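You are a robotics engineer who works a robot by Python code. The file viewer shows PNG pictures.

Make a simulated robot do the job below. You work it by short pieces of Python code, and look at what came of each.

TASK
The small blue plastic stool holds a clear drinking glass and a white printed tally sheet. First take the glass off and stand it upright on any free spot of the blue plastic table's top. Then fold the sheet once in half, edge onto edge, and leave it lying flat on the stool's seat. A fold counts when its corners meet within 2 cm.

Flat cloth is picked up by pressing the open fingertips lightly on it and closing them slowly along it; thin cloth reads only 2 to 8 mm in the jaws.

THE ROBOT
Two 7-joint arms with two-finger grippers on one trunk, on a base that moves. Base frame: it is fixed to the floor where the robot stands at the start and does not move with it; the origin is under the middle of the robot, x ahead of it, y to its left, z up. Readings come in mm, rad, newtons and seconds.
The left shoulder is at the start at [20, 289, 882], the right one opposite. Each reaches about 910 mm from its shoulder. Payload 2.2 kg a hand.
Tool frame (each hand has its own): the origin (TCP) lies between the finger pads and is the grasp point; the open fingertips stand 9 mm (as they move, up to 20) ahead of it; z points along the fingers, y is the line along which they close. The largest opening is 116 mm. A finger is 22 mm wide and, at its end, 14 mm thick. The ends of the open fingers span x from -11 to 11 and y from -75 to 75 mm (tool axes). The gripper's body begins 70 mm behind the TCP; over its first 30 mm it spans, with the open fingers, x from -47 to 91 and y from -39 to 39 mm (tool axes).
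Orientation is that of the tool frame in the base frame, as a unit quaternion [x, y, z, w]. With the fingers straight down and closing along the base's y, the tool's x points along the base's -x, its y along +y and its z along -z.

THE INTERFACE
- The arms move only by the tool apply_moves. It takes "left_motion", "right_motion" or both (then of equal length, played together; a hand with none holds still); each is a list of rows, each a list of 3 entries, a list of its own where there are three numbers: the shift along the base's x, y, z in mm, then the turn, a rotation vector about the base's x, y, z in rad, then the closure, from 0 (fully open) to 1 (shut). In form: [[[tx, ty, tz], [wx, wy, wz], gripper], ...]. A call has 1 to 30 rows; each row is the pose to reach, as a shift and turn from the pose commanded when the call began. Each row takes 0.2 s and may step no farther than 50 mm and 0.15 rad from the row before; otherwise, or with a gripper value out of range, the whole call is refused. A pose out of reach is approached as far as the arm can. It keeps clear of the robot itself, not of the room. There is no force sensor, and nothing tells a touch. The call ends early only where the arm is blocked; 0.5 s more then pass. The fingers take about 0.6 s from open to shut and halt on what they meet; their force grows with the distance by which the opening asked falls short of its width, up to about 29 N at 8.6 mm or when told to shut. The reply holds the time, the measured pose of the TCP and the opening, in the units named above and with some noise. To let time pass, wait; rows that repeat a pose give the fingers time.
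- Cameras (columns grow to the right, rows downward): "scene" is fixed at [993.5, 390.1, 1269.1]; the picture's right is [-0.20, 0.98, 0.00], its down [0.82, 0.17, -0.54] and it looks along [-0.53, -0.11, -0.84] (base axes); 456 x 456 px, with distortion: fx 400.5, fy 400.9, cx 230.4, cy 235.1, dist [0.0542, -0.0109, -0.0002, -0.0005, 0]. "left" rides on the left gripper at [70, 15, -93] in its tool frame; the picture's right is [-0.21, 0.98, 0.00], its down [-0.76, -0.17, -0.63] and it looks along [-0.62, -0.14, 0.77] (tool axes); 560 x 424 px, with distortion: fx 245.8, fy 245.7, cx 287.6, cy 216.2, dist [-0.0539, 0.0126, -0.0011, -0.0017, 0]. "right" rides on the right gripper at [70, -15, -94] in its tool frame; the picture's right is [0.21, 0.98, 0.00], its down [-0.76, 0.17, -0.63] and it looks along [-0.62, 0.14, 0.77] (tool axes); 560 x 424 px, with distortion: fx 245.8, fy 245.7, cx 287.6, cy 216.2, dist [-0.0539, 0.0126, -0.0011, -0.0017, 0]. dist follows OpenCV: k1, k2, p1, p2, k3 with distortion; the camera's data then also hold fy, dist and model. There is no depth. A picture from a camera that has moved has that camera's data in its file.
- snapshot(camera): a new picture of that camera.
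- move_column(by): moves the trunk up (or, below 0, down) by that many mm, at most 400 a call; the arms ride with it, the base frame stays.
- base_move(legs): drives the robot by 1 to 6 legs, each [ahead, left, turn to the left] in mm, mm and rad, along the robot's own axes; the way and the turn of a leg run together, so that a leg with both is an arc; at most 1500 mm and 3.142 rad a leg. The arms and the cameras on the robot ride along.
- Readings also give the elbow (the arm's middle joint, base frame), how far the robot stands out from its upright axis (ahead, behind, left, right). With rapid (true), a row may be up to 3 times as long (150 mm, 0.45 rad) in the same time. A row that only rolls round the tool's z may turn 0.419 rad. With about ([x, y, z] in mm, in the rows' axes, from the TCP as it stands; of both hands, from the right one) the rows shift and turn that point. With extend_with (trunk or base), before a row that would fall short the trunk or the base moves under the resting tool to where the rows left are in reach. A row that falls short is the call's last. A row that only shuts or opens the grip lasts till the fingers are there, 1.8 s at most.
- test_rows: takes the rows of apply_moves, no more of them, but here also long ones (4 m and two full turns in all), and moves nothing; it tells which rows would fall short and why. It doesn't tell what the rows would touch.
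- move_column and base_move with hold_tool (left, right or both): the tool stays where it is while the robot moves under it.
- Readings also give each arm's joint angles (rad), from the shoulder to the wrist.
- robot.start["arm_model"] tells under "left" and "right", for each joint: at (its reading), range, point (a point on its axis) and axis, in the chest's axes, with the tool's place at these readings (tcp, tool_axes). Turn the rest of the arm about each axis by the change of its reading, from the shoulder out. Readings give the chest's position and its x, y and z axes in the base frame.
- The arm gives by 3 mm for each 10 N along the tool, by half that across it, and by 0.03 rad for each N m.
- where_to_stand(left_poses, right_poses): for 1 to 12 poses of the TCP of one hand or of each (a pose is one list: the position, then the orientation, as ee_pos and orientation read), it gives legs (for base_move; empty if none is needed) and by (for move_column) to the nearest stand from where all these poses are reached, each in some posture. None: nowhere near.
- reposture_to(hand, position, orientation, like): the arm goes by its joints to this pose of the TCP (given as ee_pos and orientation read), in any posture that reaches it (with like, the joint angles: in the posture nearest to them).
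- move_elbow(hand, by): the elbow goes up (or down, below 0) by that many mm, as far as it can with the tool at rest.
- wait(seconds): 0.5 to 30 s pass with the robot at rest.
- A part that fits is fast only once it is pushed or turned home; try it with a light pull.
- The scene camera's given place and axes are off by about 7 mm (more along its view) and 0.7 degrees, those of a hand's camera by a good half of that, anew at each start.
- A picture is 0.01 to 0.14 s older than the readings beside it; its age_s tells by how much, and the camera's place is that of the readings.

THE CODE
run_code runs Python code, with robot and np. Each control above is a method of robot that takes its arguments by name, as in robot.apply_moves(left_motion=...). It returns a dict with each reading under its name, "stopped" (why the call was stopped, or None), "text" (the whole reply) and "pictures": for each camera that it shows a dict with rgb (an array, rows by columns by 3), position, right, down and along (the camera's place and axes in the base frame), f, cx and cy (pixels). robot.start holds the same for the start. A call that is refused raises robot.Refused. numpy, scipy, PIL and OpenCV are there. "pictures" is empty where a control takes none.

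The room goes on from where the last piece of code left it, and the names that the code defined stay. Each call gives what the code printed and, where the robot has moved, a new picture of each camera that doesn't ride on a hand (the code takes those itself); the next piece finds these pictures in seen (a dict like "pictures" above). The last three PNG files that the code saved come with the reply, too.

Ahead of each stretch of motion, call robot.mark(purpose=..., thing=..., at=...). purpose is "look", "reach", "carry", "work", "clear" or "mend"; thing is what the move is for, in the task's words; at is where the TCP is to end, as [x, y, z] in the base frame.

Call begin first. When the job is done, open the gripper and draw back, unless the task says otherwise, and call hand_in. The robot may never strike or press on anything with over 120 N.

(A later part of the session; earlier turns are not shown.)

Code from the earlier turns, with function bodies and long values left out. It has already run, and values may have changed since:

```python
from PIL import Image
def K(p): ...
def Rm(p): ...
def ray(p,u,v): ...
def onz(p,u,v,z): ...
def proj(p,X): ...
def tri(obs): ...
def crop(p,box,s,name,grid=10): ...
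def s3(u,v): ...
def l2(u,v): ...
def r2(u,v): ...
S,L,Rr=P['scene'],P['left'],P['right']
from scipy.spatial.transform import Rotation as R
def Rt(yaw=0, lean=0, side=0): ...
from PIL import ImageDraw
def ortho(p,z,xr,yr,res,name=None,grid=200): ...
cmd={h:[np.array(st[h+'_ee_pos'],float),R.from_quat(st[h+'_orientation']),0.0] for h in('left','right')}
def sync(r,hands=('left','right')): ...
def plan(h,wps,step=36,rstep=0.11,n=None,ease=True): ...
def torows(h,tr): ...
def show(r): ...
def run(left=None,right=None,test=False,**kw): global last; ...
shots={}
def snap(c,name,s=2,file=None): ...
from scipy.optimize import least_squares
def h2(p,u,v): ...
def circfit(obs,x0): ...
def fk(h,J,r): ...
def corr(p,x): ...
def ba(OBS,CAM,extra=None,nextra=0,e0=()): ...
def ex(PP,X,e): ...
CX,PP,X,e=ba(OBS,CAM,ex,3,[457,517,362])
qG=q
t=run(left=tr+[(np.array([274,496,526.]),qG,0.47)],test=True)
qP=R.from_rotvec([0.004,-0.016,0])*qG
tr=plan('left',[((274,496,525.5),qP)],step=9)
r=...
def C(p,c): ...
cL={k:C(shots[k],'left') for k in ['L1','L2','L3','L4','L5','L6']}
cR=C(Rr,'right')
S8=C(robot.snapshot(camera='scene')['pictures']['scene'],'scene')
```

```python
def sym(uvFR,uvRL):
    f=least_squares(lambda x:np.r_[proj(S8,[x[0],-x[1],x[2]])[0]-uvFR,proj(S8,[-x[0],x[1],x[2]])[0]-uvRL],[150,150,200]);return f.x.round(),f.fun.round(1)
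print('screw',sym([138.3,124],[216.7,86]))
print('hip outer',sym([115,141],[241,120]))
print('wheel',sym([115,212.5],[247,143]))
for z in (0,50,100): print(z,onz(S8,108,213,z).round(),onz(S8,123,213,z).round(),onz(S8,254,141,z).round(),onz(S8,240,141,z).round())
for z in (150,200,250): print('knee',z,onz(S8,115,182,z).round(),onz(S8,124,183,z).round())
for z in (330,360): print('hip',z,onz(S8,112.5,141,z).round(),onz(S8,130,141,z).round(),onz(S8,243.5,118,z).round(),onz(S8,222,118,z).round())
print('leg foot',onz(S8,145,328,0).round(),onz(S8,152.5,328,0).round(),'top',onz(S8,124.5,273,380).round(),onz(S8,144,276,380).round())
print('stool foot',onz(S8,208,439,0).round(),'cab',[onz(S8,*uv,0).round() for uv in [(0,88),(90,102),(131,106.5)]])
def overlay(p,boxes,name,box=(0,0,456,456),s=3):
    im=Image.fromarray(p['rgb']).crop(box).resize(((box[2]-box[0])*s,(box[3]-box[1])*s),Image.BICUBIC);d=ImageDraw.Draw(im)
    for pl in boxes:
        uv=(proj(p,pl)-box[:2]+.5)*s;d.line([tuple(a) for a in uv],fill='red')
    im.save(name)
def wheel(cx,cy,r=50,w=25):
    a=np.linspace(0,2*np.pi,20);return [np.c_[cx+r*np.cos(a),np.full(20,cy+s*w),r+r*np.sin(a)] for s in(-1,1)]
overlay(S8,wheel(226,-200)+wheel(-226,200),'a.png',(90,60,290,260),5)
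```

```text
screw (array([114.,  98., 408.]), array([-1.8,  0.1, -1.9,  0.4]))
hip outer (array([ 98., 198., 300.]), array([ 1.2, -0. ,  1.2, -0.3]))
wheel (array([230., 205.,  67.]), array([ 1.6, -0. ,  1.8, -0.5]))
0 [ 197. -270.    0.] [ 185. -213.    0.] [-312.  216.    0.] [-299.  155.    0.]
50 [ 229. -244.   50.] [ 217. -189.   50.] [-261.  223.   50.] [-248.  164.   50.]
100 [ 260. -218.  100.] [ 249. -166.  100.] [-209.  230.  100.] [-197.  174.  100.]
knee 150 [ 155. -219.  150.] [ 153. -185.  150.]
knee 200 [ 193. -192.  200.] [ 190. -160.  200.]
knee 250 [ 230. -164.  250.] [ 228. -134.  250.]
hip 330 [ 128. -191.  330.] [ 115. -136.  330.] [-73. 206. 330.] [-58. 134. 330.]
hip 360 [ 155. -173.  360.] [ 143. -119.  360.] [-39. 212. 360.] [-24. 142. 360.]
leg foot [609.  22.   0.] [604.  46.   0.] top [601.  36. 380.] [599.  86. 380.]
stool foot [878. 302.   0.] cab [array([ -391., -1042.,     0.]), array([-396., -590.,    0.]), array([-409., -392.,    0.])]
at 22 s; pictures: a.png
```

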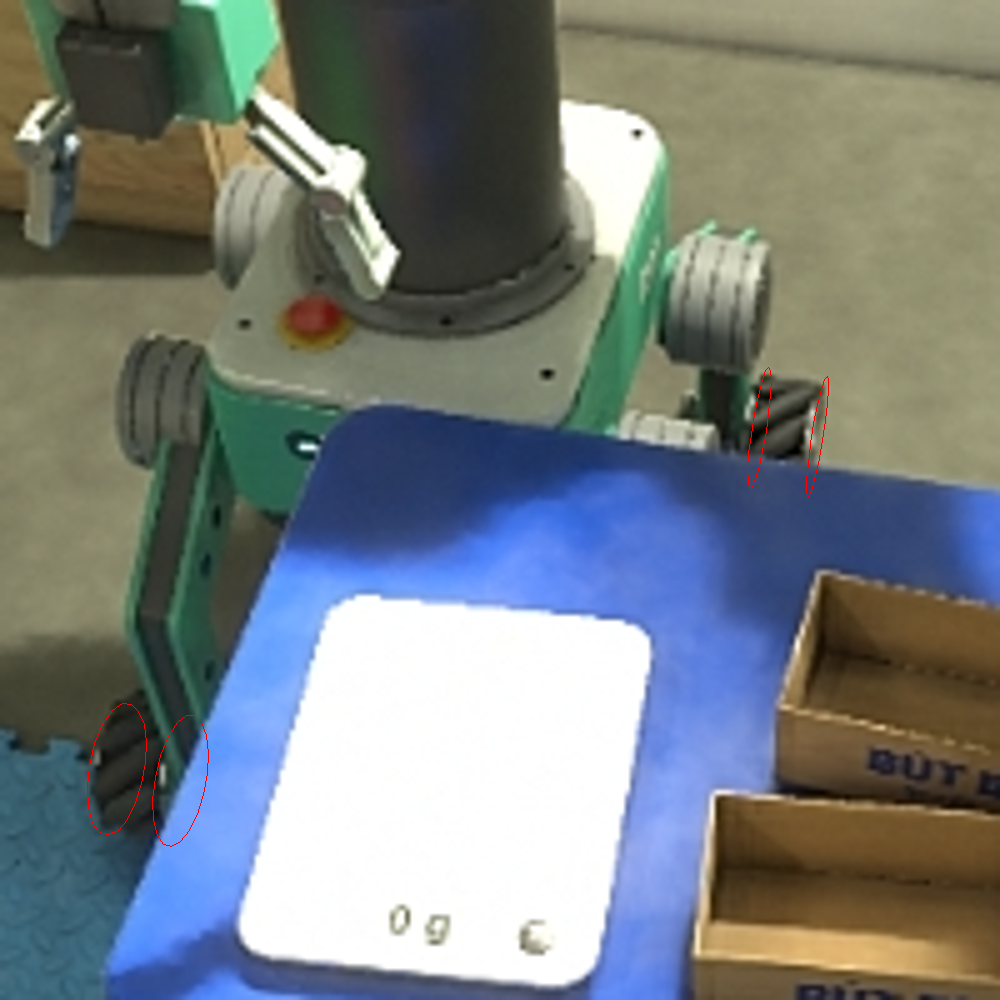

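```python
def enh(p,box,s,name,gain=1.6):
    q=dict(p);q['rgb']=np.clip(p['rgb'].astype(float)*gain,0,255).astype('u1');return crop(q,box,s,name)
enh(shots['L4'],(145,90,255,240),8,'a.png',1.9)
enh(shots['L5'],(180,0,390,170),6,'b.png',1.3)
cL['L4']=C(shots['L4'],'left')
print('nr',tri([h2(cL['L3'],324,229.5),h2(cL['L4'],310,287),h2(cL['L5'],388,151)]))
print('fl',tri([h2(cL['L3'],814,266),h2(cL['L4'],842,321),h2(cL['L5'],753,190)]))
print('nl',tri([h2(cL['L4'],819,6),(S8,299.2,331.7)]))
ortho(cL['L5'],355,(620,830),(290,540),0.25,'c.png',20)
```

```text
nr (array([686.6, 325.8, 360. ]), [0.3, 0.2, 0.1])
fl (array([748.2, 504.3, 358.8]), [0.2, 1.1, 1.1])
nl (array([648.8, 482.9, 354.1]), [0.1, 0.1])
at 22 s; pictures: a.png, b.png, c.png
```

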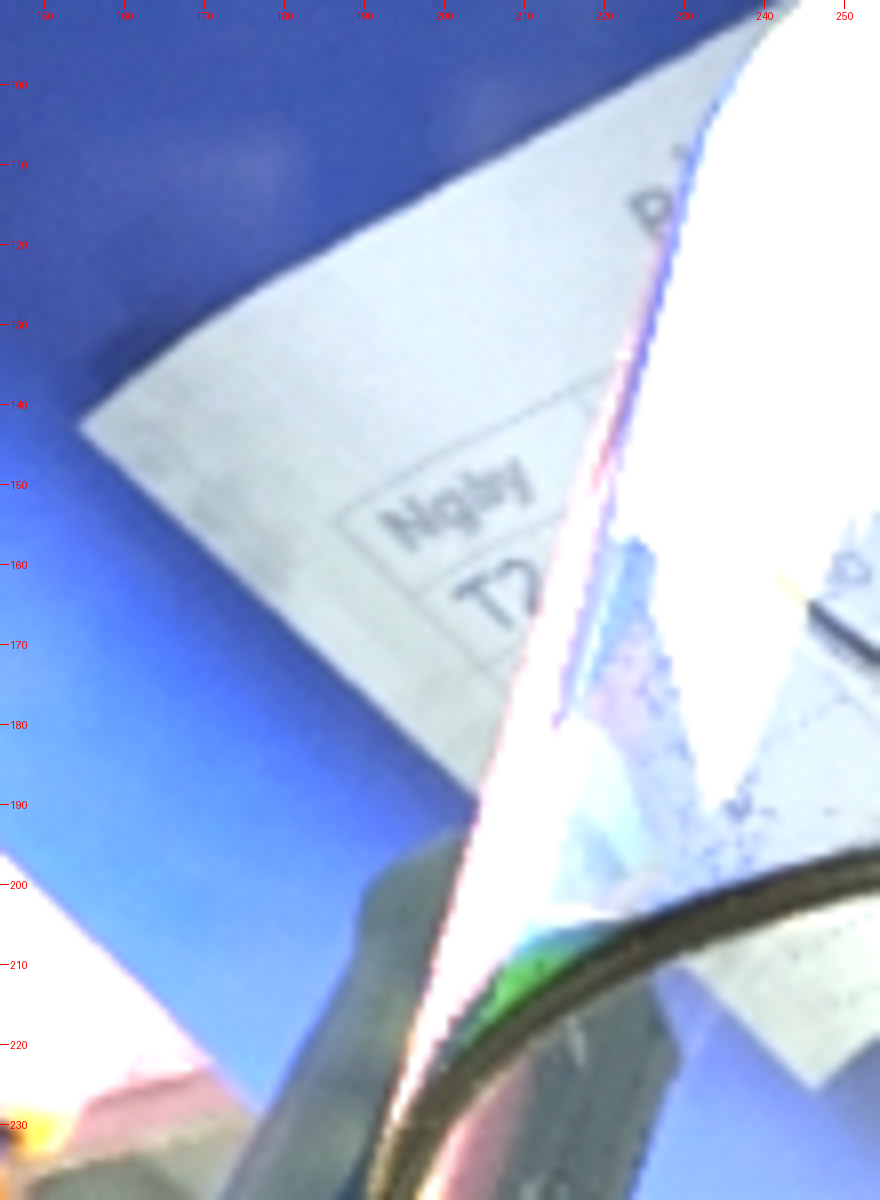

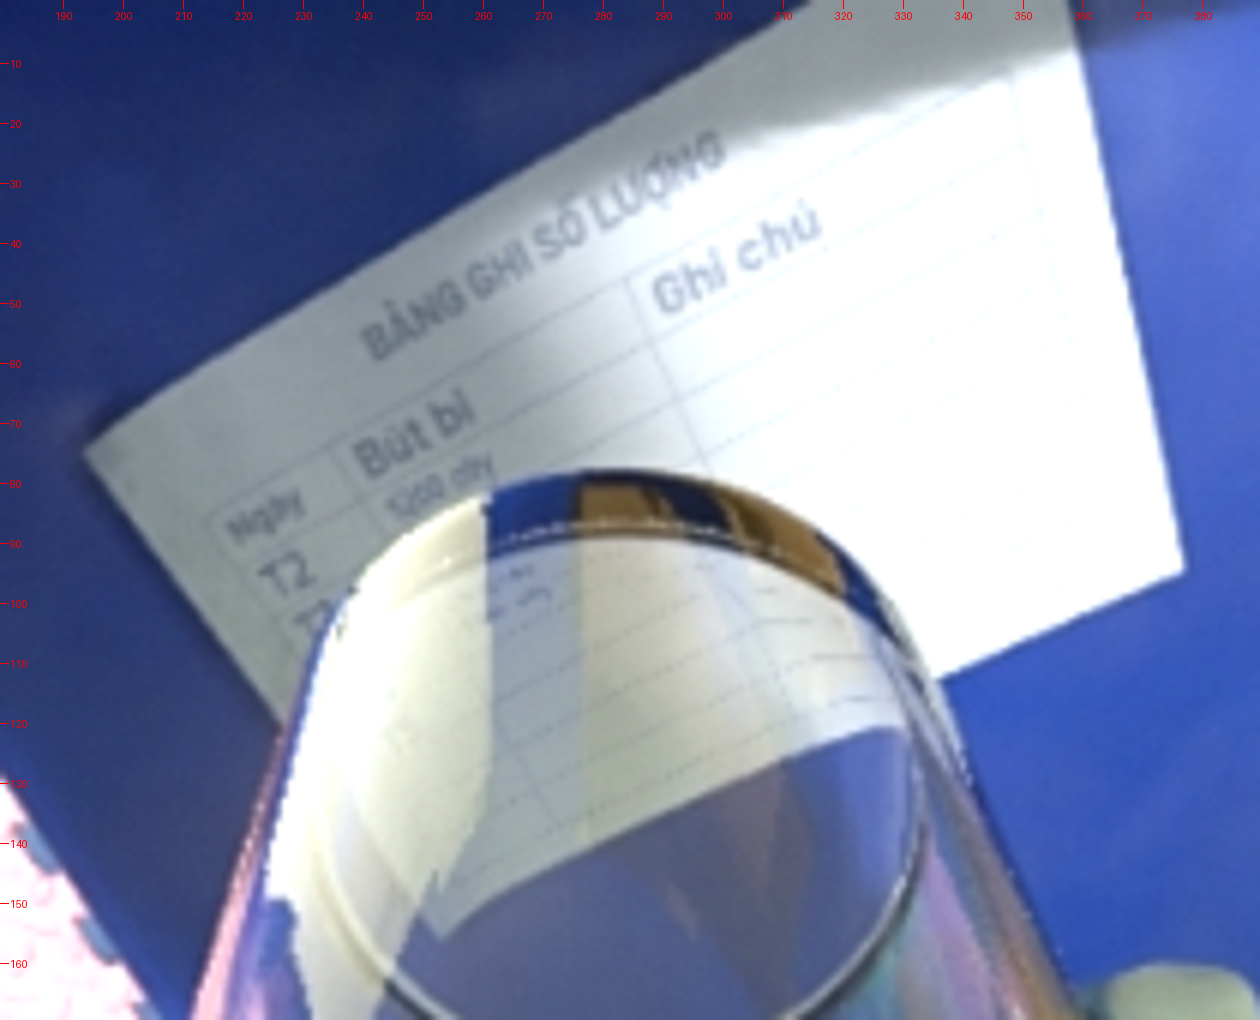

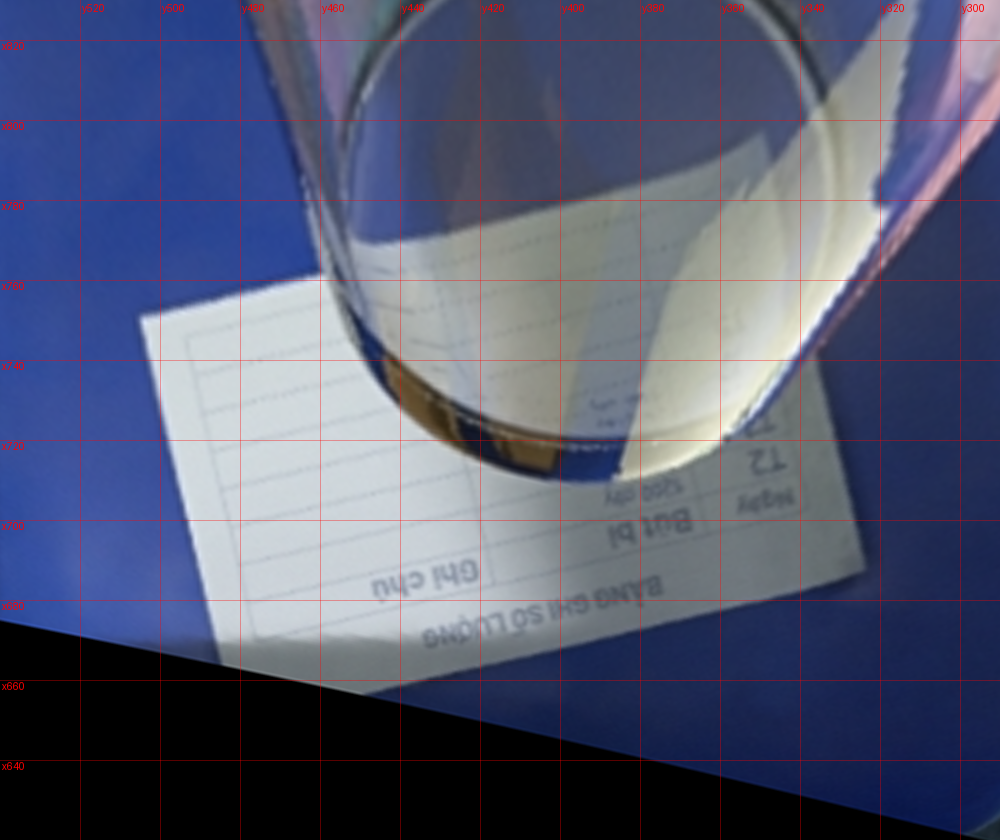

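```python
def se2(p,l,t=1.):
    a,b,w=np.array(l,float)*t
    if abs(w)<1e-6: dx,dy=a,b
    else: dx=(np.sin(w)*a-(1-np.cos(w))*b)/w;dy=((1-np.cos(w))*a+np.sin(w)*b)/w
    c,s=np.cos(p[2]),np.sin(p[2]);return np.array([p[0]+c*dx-s*dy,p[1]+s*dx+c*dy,p[2]+w])
def leg(p,q):
    c,s=np.cos(p[2]),np.sin(p[2]);d=np.array(q[:2])-p[:2];dx=c*d[0]+s*d[1];dy=-s*d[0]+c*d[1];w=q[2]-p[2]
    if abs(w)<1e-6: return [dx,dy,0.]
    V=np.array([[np.sin(w),-(1-np.cos(w))],[1-np.cos(w),np.sin(w)]])/w;return [*np.linalg.solve(V,[dx,dy]),w]
# robot parts (|x| range, |y| range, z range)
PARTS=[(178,278,175,234,0,100),(165,258,140,197,20,230),(70,218,150,197,170,340),(45,147,128,208,275,385),(-1,146,-1,130,240,430)]
ob=[]
def seg(a,b,z0,z1,r=0,nm='',n=None):
    for t in np.linspace(0,1,n or int(np.linalg.norm(np.subtract(a,b))/20)+2): ob.append((*(np.array(a)*(1-t)+np.array(b)*t),z0,z1,r,nm))
for f,tp,nm in (((214,26),(238,52),'legN'),((598,32),(580,57),'legF')):
    for z in (0,100,200,300): t=(z+50)/400;ob.append((f[0]+(tp[0]-f[0])*t,f[1]+(tp[1]-f[1])*t,z,z+100,13+15*t,nm))
seg((245,53),(240,520),405,460,45,'table');seg((245,53),(570,58),405,460,45,'table');seg((570,58),(562,520),405,460,45,'table')
seg((-405,-385),(-385,-1100),0,1500,0,'cab');seg((-405,-385),(-800,-385),0,1500,0,'cab');seg((-365,-620),(-362,-820),80,180,0,'handle')
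seg((1085,-175),(1145,-745),195,235,5,'desk');seg((1085,-175),(1400,-150),195,235,5,'desk');ob.append((1125,-200,0,200,12,'deskleg'));ob.append((1175,-690,0,200,12,'deskleg'))
seg((1150,-170),(1145,80),0,60,5,'tray');seg((1100,230),(1110,380),0,10,5,'cable');seg((1100,230),(1200,160),0,10,5,'cable')
ob.append((872,302,0,330,22,'stoolleg'));ob.append((625,298,0,330,22,'stoolleg'));seg((650,310),(850,310),310,360,40,'seat')
OB=np.array([o[:5] for o in ob],float);ON=[o[5] for o in ob]
def clear(p,full=False):
    c,s=np.cos(p[2]),np.sin(p[2]);d=OB[:,:2]-p[:2];x=np.abs(c*d[:,0]+s*d[:,1]);y=np.abs(-s*d[:,0]+c*d[:,1]);best=np.full(len(OB),1e9)
    for x0,x1,y0,y1,z0,z1 in PARTS:
        dx=np.maximum(x0-x if x0>0 else -1e3,x-x1);dy=np.maximum(y0-y if y0>0 else -1e3,y-y1)
        dd=np.hypot(np.maximum(dx,0),np.maximum(dy,0))+np.minimum(np.maximum(dx,dy),0)-OB[:,4]
        best=np.minimum(best,np.where((OB[:,3]>z0)&(OB[:,2]<z1),dd,1e9))
    i=best.argmin();return (round(best[i]),ON[i]) if full else best[i]
def pathclear(ps,n=14): return [[clear(se2(a,leg(a,b),t)) for t in np.linspace(0,1,n)] for a,b in zip(ps[:-1],ps[1:])]
def shoulders(p): 
    c,s=np.cos(p[2]),np.sin(p[2]);return [np.array([p[0]+20*c-k*289*s,p[1]+20*s+k*289*c,857]) for k in(1,-1)]
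print('start',clear(np.zeros(3),True))
for hd in (65,70,75,80,85):
    for y in (-80,-50,-20):
        xs=np.arange(800,920,5);cs=[min(clear(np.array([x-k*np.cos(np.radians(hd)),y-k*np.sin(np.radians(hd)),np.radians(hd)])) for k in range(0,400,25)) for x in xs];x=xs[np.argmax(cs)]
        p=np.array([x,y,np.radians(hd)]);sl,sr=shoulders(p)
        print(hd,x,y,round(max(cs)),clear(p,True),'L end45',np.linalg.norm(sl-[672,633,512]).round(),'R pin',np.linalg.norm(sr-[890,410,524]).round(),'R mid vertical',np.linalg.norm(sr-[719,417,583]).round())
```

```text
start (53, 'table')
65 815 -80 -2 (1, 'tray') L end45 678.0 R pin 708.0 R mid vertical 755.0
65 825 -50 -5 (-4, 'tray') L end45 651.0 R pin 686.0 R mid vertical 737.0
65 840 -20 -5 (-5, 'tray') L end45 624.0 R pin 667.0 R mid vertical 722.0
70 825 -80 6 (7, 'tray') L end45 697.0 R pin 694.0 R mid vertical 746.0
70 835 -50 5 (8, 'tray') L end45 670.0 R pin 673.0 R mid vertical 728.0
70 845 -20 4 (9, 'tray') L end45 643.0 R pin 652.0 R mid vertical 711.0
75 840 -80 14 (14, 'tray') L end45 716.0 R pin 681.0 R mid vertical 738.0
75 845 -50 14 (17, 'tray') L end45 690.0 R pin 659.0 R mid vertical 719.0
75 845 -20 6 (7, 'cable') L end45 665.0 R pin 635.0 R mid vertical 697.0
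80 850 -80 22 (24, 'tray') L end45 737.0 R pin 666.0 R mid vertical 727.0
80 850 -50 16 (17, 'cable') L end45 711.0 R pin 643.0 R mid vertical 706.0
80 840 -20 1 (1, 'cable') L end45 687.0 R pin 616.0 R mid vertical 679.0
85 860 -80 24 (30, 'cable') L end45 758.0 R pin 651.0 R mid vertical 716.0
85 850 -50 10 (10, 'cable') L end45 733.0 R pin 624.0 R mid vertical 689.0
85 840 -20 -2 (-2, 'cable') L end45 709.0 R pin 598.0 R mid vertical 663.0
at 22 s; pictures: none, as the robot has not moved
```

```python
from scipy.optimize import differential_evolution, minimize
p_start=np.array([0.3,-0.1,0.005]);mouth=np.array([760,-440,np.radians(78)])
print(clear(mouth,True))
def mk(x,n): return [p_start]+[np.array([x[3*i],x[3*i+1],x[3*i+2]/400]) for i in range(n)]+[mouth]
def cost(x,n):
    ps=mk(x,n);c=np.array(pathclear(ps,12)).ravel();Ls=sum(np.hypot(*leg(a,b)[:2])+300*abs(b[2]-a[2]) for a,b in zip(ps[:-1],ps[1:]))
    return Ls*0.03+np.sum(np.maximum(0,55-c)**2)*0.02
best=None
for x0 in ([-60,-60,100,-60,-330,250,300,-480,450],[-100,0,0,-60,-300,200,100,-450,350],[-40,-40,160,0,-300,400,200,-420,540]):
    f=minimize(cost,x0,args=(3,),method='Powell',options=dict(maxfev=2500,xtol=1,ftol=1e-3))
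    ps=mk(f.x,3);print(round(f.fun,1),[p.round(2) for p in ps[1:-1]],[round(min(c)) for c in pathclear(ps,40)])
    if best is None or f.fun<best[0]: best=(f.fun,ps)
```

```text
(68, 'deskleg')
42.6 [array([  22.49, -152.53,    0.53]), array([  34.7 , -251.25,    1.31]), array([ 497.32, -416.95,    1.34])] [54, 55, 54, 68]
41.3 [array([  47.8 , -100.04,    0.57]), array([  84.87, -167.79,    1.22]), array([ 339.  , -416.32,    1.3 ])] [54, 55, 55, 68]
41.2 [array([  20.47, -107.5 ,    0.87]), array([ 158.48, -283.61,    1.36]), array([ 408.23, -384.04,    1.36])] [54, 55, 54, 68]
at 22 s; pictures: none, as the robot has not moved
```

```python
tr=plan('left',[((271,496,565),qP),((276,494,612),Rt(3,10)),((335,400,665),Rt(45,0))],step=34,rstep=0.125)
t=run(left=tr,test=True)
if 'every row' in t['text']:
    robot.mark(purpose='clear',thing='drinking glass',at=[335,400,665])
    r=run(left=tr)
mouth=np.array([765,-480,np.radians(79)])
for n,x0s in ((1,[[85,-168,480],[100,-300,480]]),(2,[[85,-168,480,339,-416,520],[30,-150,300,200,-380,520]])):
  for x0 in x0s:
    f=minimize(cost,x0,args=(n,),method='Powell',options=dict(maxfev=1500,xtol=1,ftol=1e-3))
    ps=mk(f.x,n);print(round(f.fun,1),[p.round(2) for p in ps[1:-1]],[round(min(c)) for c in pathclear(ps,40)],[np.round(leg(a,b),2) for a,b in zip(ps[:-1],ps[1:])])
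```

```text
12 rows: every row is in reach
t 24.6 stopped None
  left [335.4, 398.5, 664.7] [-0.384, 0.923, -0.007, -0.013] open 114.2 cmd [335. 400. 665.] J [2.646, 0.089, -0.325, 2.264, 0.208, -0.429, 0.267] elbow [216.4, 334.9, 1158.9]
  right [394.8, 55.6, 733.9] [0.0, 1.0, -0.002, 0.002] open 114.4 cmd [394.8  54.6 733.7] J [1.941, 0.045, 1.361, 1.63, 1.951, 1.374, -1.635] elbow [362.1, -275.0, 981.3]
  base [0.3, -0.1, 0.005] trunk [0.0, 490.0] out [444.0, 276.0, 460.0, 351.0]
43.2 [array([  74.38, -273.31,    1.28])] [54, 52] [array([-111.76, -281.84,    1.27]), array([-3.5460e+01, -7.2031e+02,  1.0000e-01])]
42.2 [array([ 198.87, -314.54,    1.34])] [53, 55] [array([ -43.66, -398.61,    1.33]), array([-4.2910e+01, -5.8829e+02,  4.0000e-02])]
42.0 [array([  82.5 , -166.62,    1.2 ]), array([ 339.33, -414.  ,    1.31])] [54, 55, 81] [array([ -28.8 , -195.22,    1.2 ]), array([-1.5636e+02, -3.2068e+02,  1.1000e-01]), array([ 3.1100e+01, -4.2971e+02,  7.0000e-02])]
41.9 [array([ 36.56, -94.24,   0.88]), array([ 228.05, -358.88,    1.21])] [54, 55, 66] [array([  -7.99, -103.89,    0.88]), array([-133.89, -299.54,    0.33]), array([ 3.0150e+01, -5.5027e+02,  1.7000e-01])]
at 25 s; pictures: scene
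```

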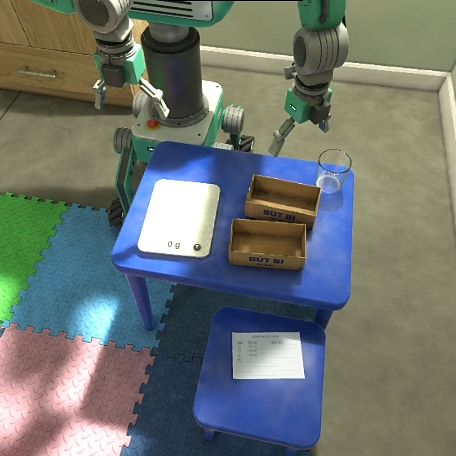

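```python
W1=np.array([190,-312,1.34])
l1=leg(p_start,W1);print(np.round(l1,2),min(pathclear([p_start,W1],60)[0]),min(clear(p_start+np.array(l1)*t) for t in np.linspace(0,1,40)))
robot.mark(purpose='reach',thing='tally sheet',at=[737,338,420])
r=robot.base_move(legs=[[float(x) for x in l1]]);sync(r);show(r);last=r
pb=np.array(r['robot x, y, heading'])
if r['stopped'] is None and np.linalg.norm(pb[:2]-W1[:2])<40:
    l2_=leg(pb,mouth);c=min(pathclear([pb,mouth],60)[0]);print(np.round(l2_,2),c)
    if c>40:
        r=robot.base_move(legs=[[float(x) for x in l2_]]);sync(r);show(r);last=r
snap('right','R1');snap('left','L9')
```

```text
[ -49.49 -390.52    1.34] 53.51828227857632 21.33492138223415
t 28.3 stopped None
  left [-131.0, 121.8, 662.9] [0.87, -0.493, 0.014, 0.007] open 114.2 cmd [-131.   121.8  662.9] J [2.717, 0.03, -0.304, 2.342, 0.223, -0.408, 0.29] elbow [-75.0, -35.9, 1174.6]
  right [217.3, 97.4, 732.5] [-0.614, 0.789, -0.003, 0.001] open 114.4 cmd [217.3  97.4 732.5] J [1.97, 0.113, 1.375, 1.747, 1.939, 1.342, -1.585] elbow [553.2, -28.8, 995.8]
  base [177.6, -303.6, 1.322] trunk [-2.0, 488.0] out [457.0, 297.0, 462.0, 337.0]
[-4.3730e+01 -6.1184e+02  6.0000e-02] 50.40392311931609
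t 32.0 stopped None
  left [414.2, -67.8, 663.2] [0.884, -0.468, 0.015, 0.006] open 114.2 cmd [414.2 -67.8 663.2] J [2.681, 0.11, -0.342, 2.323, 0.199, -0.377, 0.244] elbow [450.8, -206.2, 1169.8]
  right [763.3, -73.3, 732.5] [-0.636, 0.771, 0.0, 0.002] open 114.4 cmd [763.3 -73.3 732.5] J [1.965, 0.044, 1.368, 1.688, 1.944, 1.358, -1.578] elbow [1084.3, -172.1, 992.8]
  base [746.9, -471.9, 1.382] trunk [-2.0, 488.0] out [457.0, 299.0, 463.0, 351.0]
at 32 s; pictures: scene, R1.png, L9.png
```

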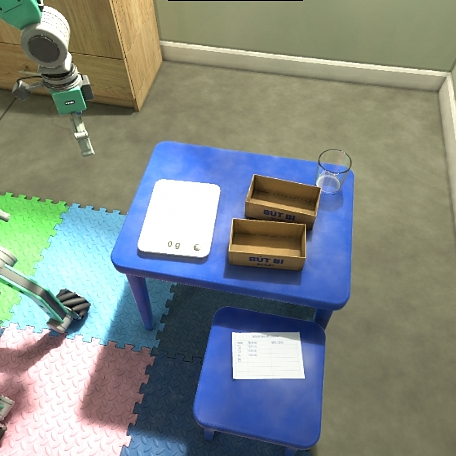

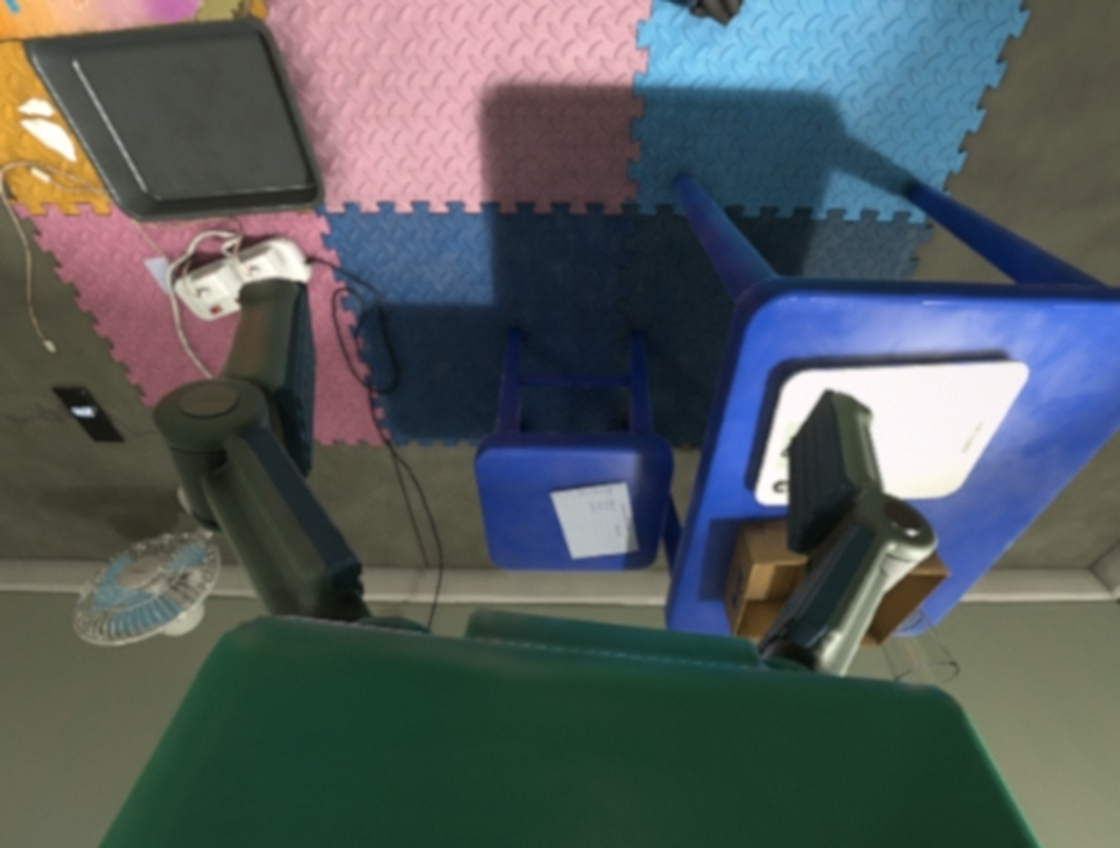

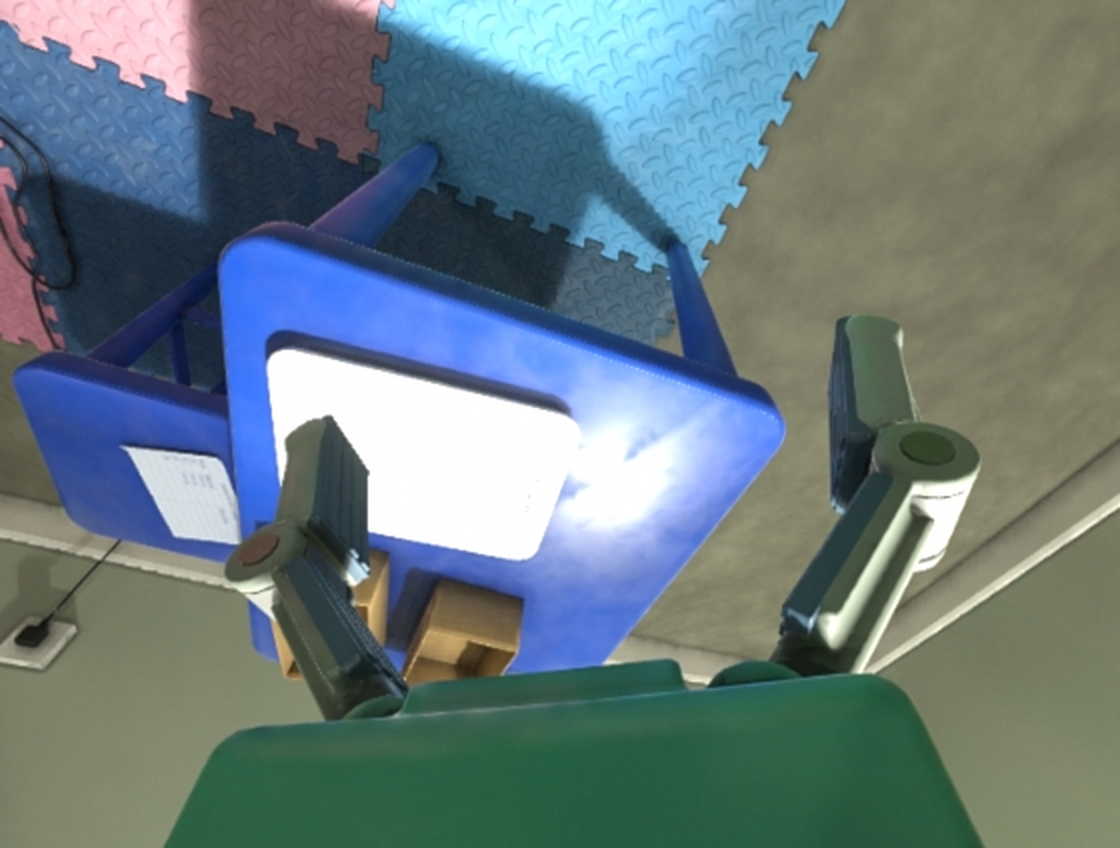

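```python
print(last['text'])
R1=C(shots['R1'],'right');L9=C(shots['L9'],'left');S9=C(robot.snapshot(camera='scene')['pictures']['scene'],'scene')
ortho(R1,0,(400,1400),(-300,500),1.0,'a.png',50)
pb=np.array(last['robot x, y, heading'])
def tow(pl,p):
    c,s=np.cos(p[2]),np.sin(p[2]);pl=np.array(pl);return np.c_[p[0]+c*pl[:,0]-s*pl[:,1],p[1]+s*pl[:,0]+c*pl[:,1],pl[:,2]]
overlay(S9,[tow(a,pb) for a in wheel(228,205,50,28)+wheel(228,-205,50,28)],'b.png',(0,220,200,456),5)
for n,uv,z in [('legF',(682,178),0),('legN',(915,186),0),('tray nr',(268,28),25),('tray fr',(323,190),25),('cable',(398,370),3),('cable2',(378,297),3),('stoolleg',(515,331),0),('stoolleg2',(638,335),0),('wheel',(728,24),50),('desk',(250,10),220)]:
    print(n,onz(*h2(R1,*uv),z).round())
print('sheet corner',tri([h2(R1,550,491),h2(L9,121,446)]),tri([h2(R1,550,491),(S9,232.2,378.2)]),tri([h2(R1,571,558),(S9,304.3,378.3)]),tri([h2(R1,638,551),(S9,299.2,331.7)]))
print('tray',tri([h2(R1,323,195),r2(505,465)[0:0]+h2(cR,505,468)]))
```

```text
time: 32.0
left_ee_pos: [414.2, -67.8, 663.2]
left_orientation: [0.884, -0.468, 0.015, 0.006]
left_opening: 114.2
left_joint angles: [2.681, 0.11, -0.342, 2.323, 0.199, -0.377, 0.244]
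left_elbow: [450.8, -206.2, 1169.8]
right_ee_pos: [763.3, -73.3, 732.5]
right_orientation: [-0.636, 0.771, 0.0, 0.002]
right_opening: 114.4
right_joint angles: [1.965, 0.044, 1.368, 1.688, 1.944, 1.358, -1.578]
right_elbow: [1084.3, -172.1, 992.8]
trunk travel left (down, up): [-2.0, 488.0]
robot x, y, heading: [746.9, -471.9, 1.382]
stands out: [457.0, 299.0, 463.0, 351.0]
chest position: [744.0, -469.5, 868.4]
chest axes: [[0.1891, 0.982, -0.0037], [-0.982, 0.189, -0.0019], [-0.0012, 0.004, 1.0]]
legF [600.  24.   0.]
legN [228.  18.   0.]
tray nr [1167. -147.   25.]
tray fr [1150.   50.   25.]
cable [1106.  387.    3.]
cable2 [1112.  234.    3.]
stoolleg [870. 296.   0.]
stoolleg2 [640. 297.   0.]
wheel [ 580. -165.   50.]
desk [1082. -160.  220.]
sheet corner (array([788.6, 359.5, 352.1]), [3.5, 3.5]) (array([787.5, 350.2, 356.8]), [1.4, 1.4]) (array([754. , 505.4, 354.6]), [2.4, 2.4]) (array([650.9, 482.4, 355.4]), [1.4, 1.4])
tray (array([1156.8,   55.9,    7.7]), [6.0, 6.0])
at 32 s; pictures: a.png, b.png
```

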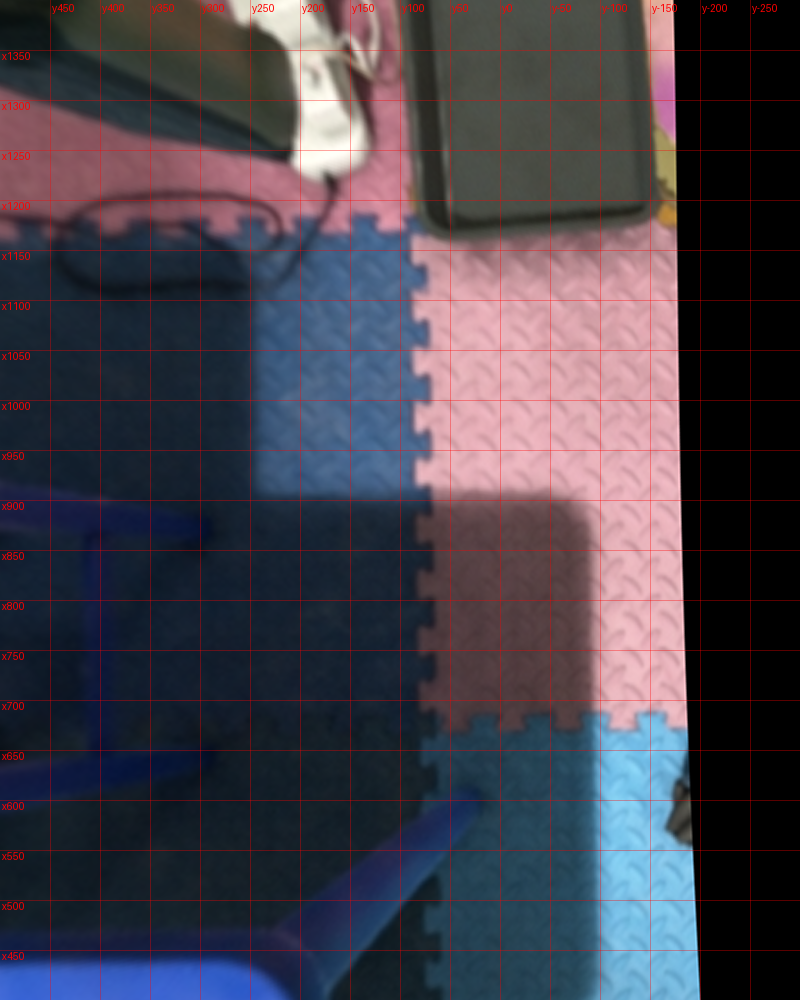

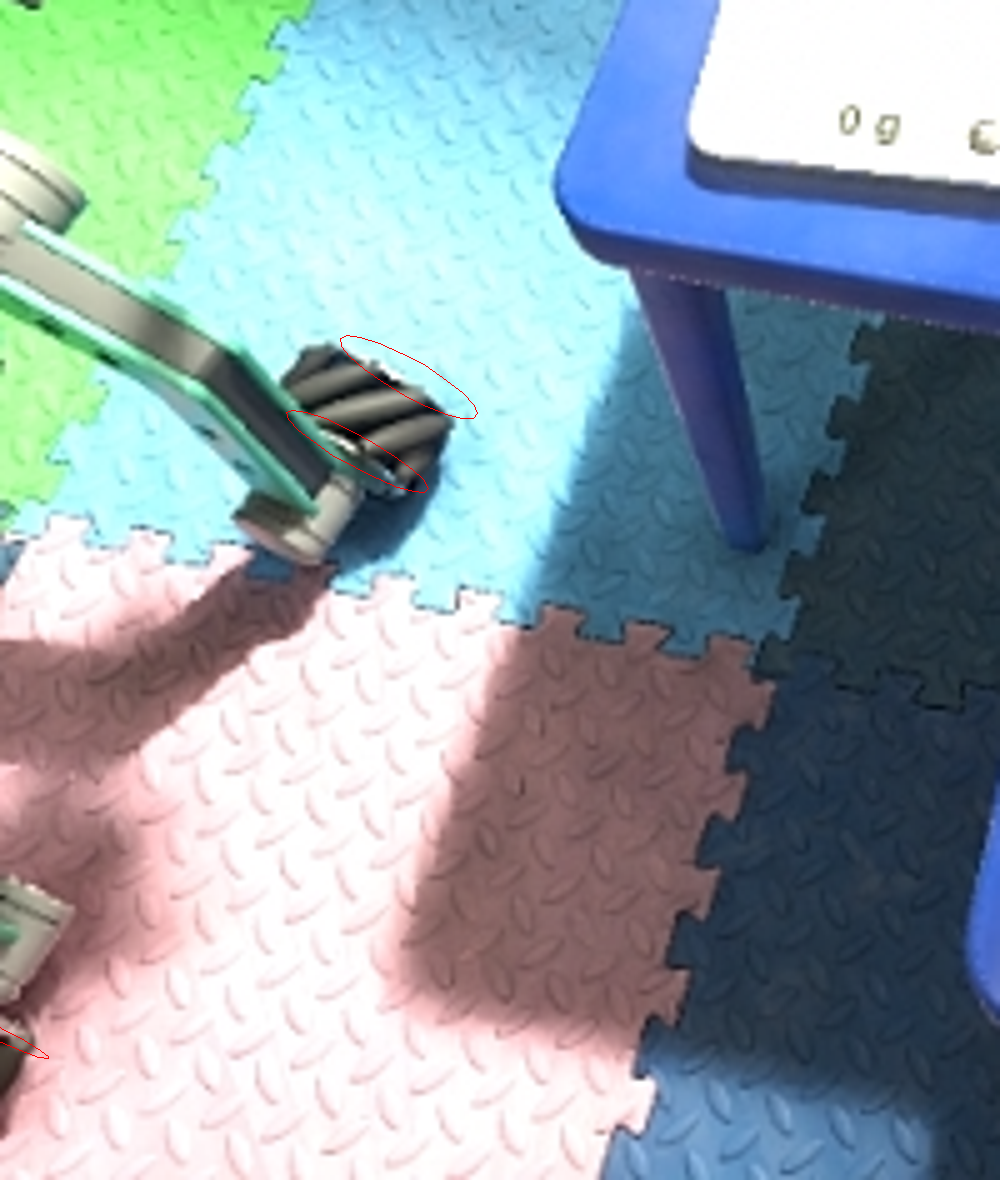

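```python
PARTS[0]=(176,278,172,228,0,100)
ob=[o for o in ob if o[5] not in('tray','cable','stoolleg','desk')]
seg((1167,-150),(1152,65),0,60,3,'tray');seg((1112,232),(1108,390),0,10,3,'cable');seg((1112,232),(1200,168),0,10,3,'cable')
seg((1082,-165),(1145,-745),195,235,3,'desk');seg((1082,-165),(1400,-140),195,235,3,'desk')
ob.append((870,300,0,330,18,'stoolleg'));ob.append((638,300,0,330,18,'stoolleg'))
OB=np.array([o[:5] for o in ob],float);ON=[o[5] for o in ob]
for hd in (72,75,78,81):
    for y in (-70,-50,-30):
        xs=np.arange(820,900,3);cs=[min(pathclear([pb,np.array([x,y,np.radians(hd)])],25)[0]) for x in xs];x=xs[np.argmax(cs)]
        p=np.array([x,y,np.radians(hd)]);sl,sr=shoulders(p)
        print(hd,x,y,round(max(cs)),clear(p,True),'L end45',np.linalg.norm(sl-[672,633,512]).round(),'R pin',np.linalg.norm(sr-[890,410,524]).round(),'R mid vertical',np.linalg.norm(sr-[719,417,583]).round(),np.round(leg(pb,p),2))
```

```text
72 844 -70 19 (20, 'tray') L end45 694.0 R pin 685.0 R mid vertical 742.0 [ 4.1369e+02  5.9700e+00 -1.3000e-01]
72 850 -50 18 (21, 'tray') L end45 676.0 R pin 671.0 R mid vertical 730.0 [ 4.3457e+02  5.1300e+00 -1.3000e-01]
72 859 -30 18 (18, 'tray') L end45 658.0 R pin 659.0 R mid vertical 721.0 [ 4.5619e+02  1.3900e+00 -1.3000e-01]
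75 856 -70 20 (20, 'tray') L end45 706.0 R pin 678.0 R mid vertical 740.0 [ 4.1621e+02 -1.6560e+01 -7.0000e-02]
75 862 -50 19 (19, 'tray') L end45 688.0 R pin 665.0 R mid vertical 728.0 [ 4.3705e+02 -1.7940e+01 -7.0000e-02]
75 859 -30 16 (18, 'cable') L end45 671.0 R pin 649.0 R mid vertical 712.0 [ 4.5588e+02 -1.0550e+01 -7.0000e-02]
78 865 -70 21 (22, 'tray') L end45 718.0 R pin 671.0 R mid vertical 735.0 [ 4.1733e+02 -3.6270e+01 -2.0000e-02]
78 871 -50 21 (21, 'tray') L end45 700.0 R pin 658.0 R mid vertical 725.0 [ 4.3812e+02 -3.8190e+01 -2.0000e-02]
78 859 -30 13 (13, 'cable') L end45 684.0 R pin 638.0 R mid vertical 704.0 [ 4.5535e+02 -2.2480e+01 -2.0000e-02]
81 874 -70 21 (22, 'desk') L end45 730.0 R pin 664.0 R mid vertical 731.0 [ 4.1779e+02 -5.6050e+01  3.0000e-02]
81 868 -50 17 (19, 'cable') L end45 713.0 R pin 646.0 R mid vertical 713.0 [ 4.3646e+02 -4.6700e+01  3.0000e-02]
81 856 -30 10 (10, 'cable') L end45 697.0 R pin 626.0 R mid vertical 692.0 [ 4.541e+02 -3.143e+01  3.000e-02]
at 32 s; pictures: none, as the robot has not moved
```

```python
pf=np.array([858,-42,np.radians(75.3)])
l3=leg(pb,pf);print(np.round(l3,2),np.round(pathclear([pb,pf],15)[0]))
robot.mark(purpose='reach',thing='tally sheet',at=[737,338,420])
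r=robot.base_move(legs=[[float(x) for x in l3]]);sync(r);show(r);last=r
pb=np.array(r['robot x, y, heading']);print(clear(pb,True),r['chest position'])
snap('right','R2');snap('left','L10')
```

```text
[ 4.4391e+02 -1.3420e+01 -7.0000e-02] [98. 83. 75. 66. 51. 25. 17. 19. 22. 23. 39. 32. 30. 28. 26.]
t 39.9 stopped stopped in leg 1: the robot was blocked; the commanded pose is now the measured one
  left [477.6, 149.1, 662.9] [0.876, -0.482, 0.015, 0.006] open 114.2 cmd [477.6 149.1 662.9] J [2.681, 0.108, -0.342, 2.325, 0.199, -0.377, 0.246] elbow [513.0, 10.5, 1170.5]
  right [827.8, 132.9, 732.5] [-0.624, 0.781, -0.001, 0.002] open 114.4 cmd [827.8 132.9 732.5] J [1.965, 0.045, 1.368, 1.691, 1.944, 1.358, -1.578] elbow [1143.0, 24.7, 994.1]
  base [796.1, -264.3, 1.352] trunk [-2.0, 488.0] out [457.0, 312.0, 462.0, 351.0]
(18, 'legF') [793.2, -262.2, 866.9]
at 40 s; pictures: scene, R2.png, L10.png
```

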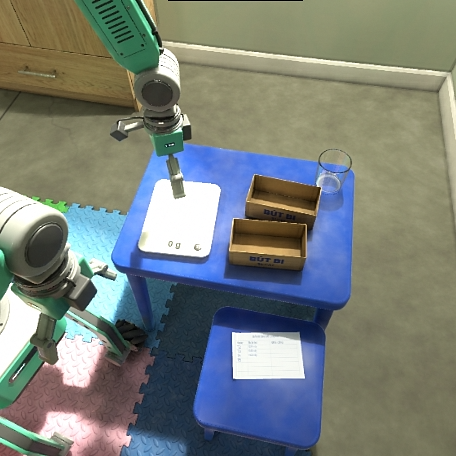

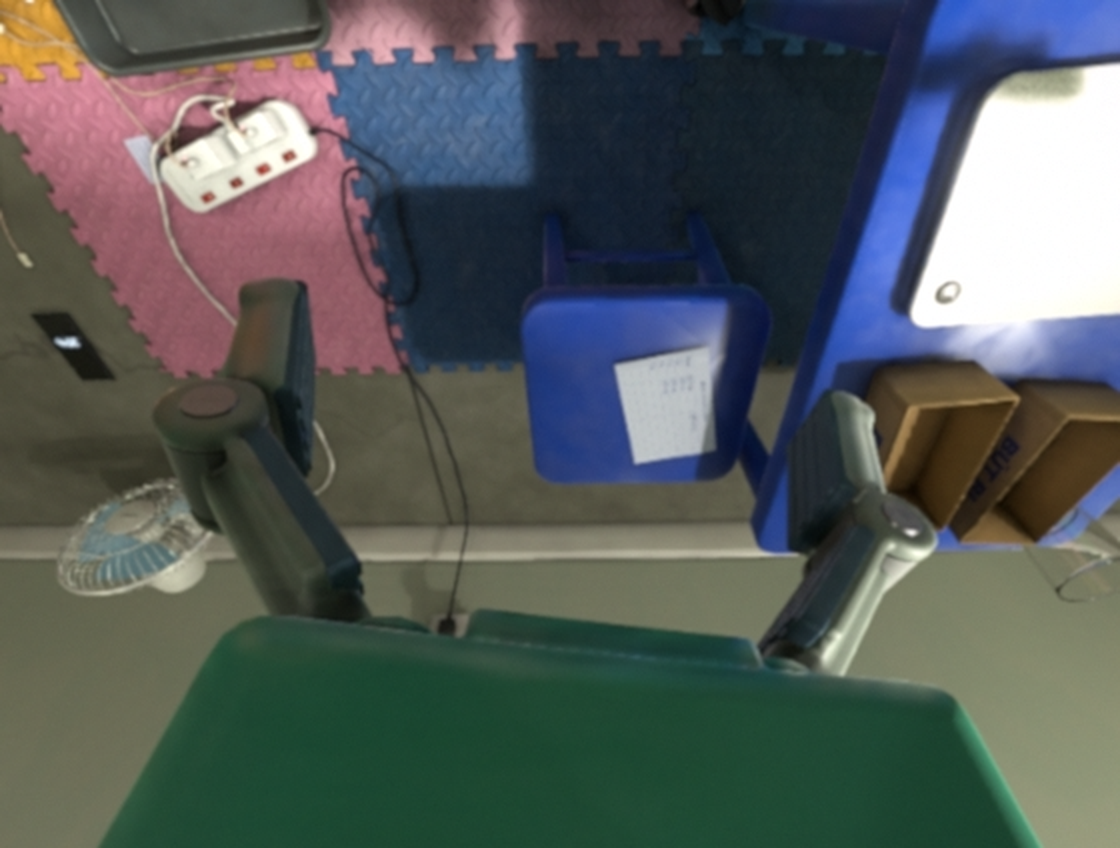

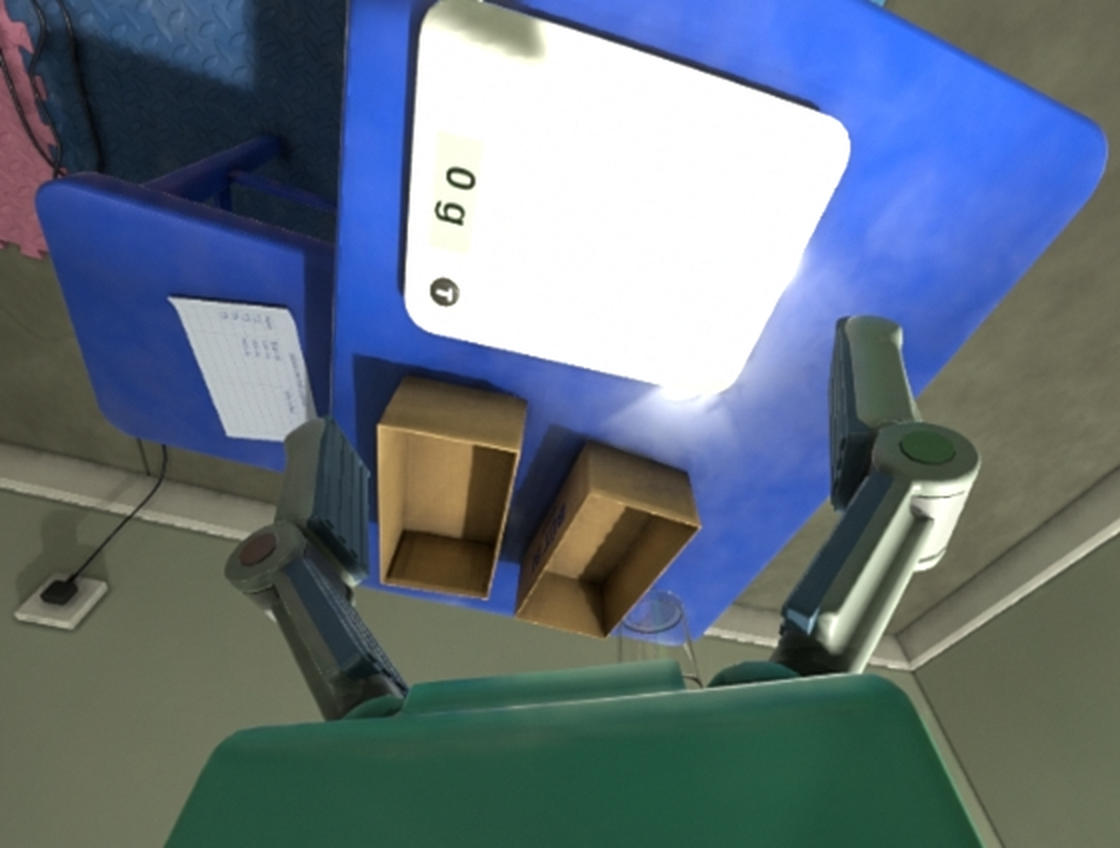

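```python
S10=C(robot.snapshot(camera='scene')['pictures']['scene'],'scene');R2=C(shots['R2'],'right')
overlay(S10,[tow(a,pb) for a in wheel(228,200,50,28)+wheel(228,-200,50,28)],'b.png',(0,250,200,456),5)
d=np.abs(S10['rgb'].astype(int)-S9['rgb'].astype(int)).clip(0,85)*3
Image.fromarray(d.astype('u1')).resize((912,912)).save('c.png')
enh(S10,(80,270,180,380),10,'a.png',1.8)
print(last['text'])
for t in (0,20,40,60): print(t,clear(se2(pb,[t,0,0]),True))
```

```text
time: 39.9
left_ee_pos: [477.6, 149.1, 662.9]
left_orientation: [0.876, -0.482, 0.015, 0.006]
left_opening: 114.2
left_joint angles: [2.681, 0.108, -0.342, 2.325, 0.199, -0.377, 0.246]
left_elbow: [513.0, 10.5, 1170.5]
right_ee_pos: [827.8, 132.9, 732.5]
right_orientation: [-0.624, 0.781, -0.001, 0.002]
right_opening: 114.4
right_joint angles: [1.965, 0.045, 1.368, 1.691, 1.944, 1.358, -1.578]
right_elbow: [1143.0, 24.7, 994.1]
trunk travel left (down, up): [-2.0, 488.0]
robot x, y, heading: [796.1, -264.3, 1.352]
stands out: [457.0, 312.0, 462.0, 351.0]
chest position: [793.2, -262.2, 866.9]
chest axes: [[0.2202, 0.9754, -0.0038], [-0.9754, 0.2202, -0.002], [-0.0011, 0.0042, 1.0]]
stopped in leg 1: the robot was blocked; the commanded pose is now the measured one
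0 (18, 'legF')
20 (18, 'legF')
40 (18, 'legF')
60 (18, 'legF')
at 40 s; pictures: b.png, c.png, a.png
```

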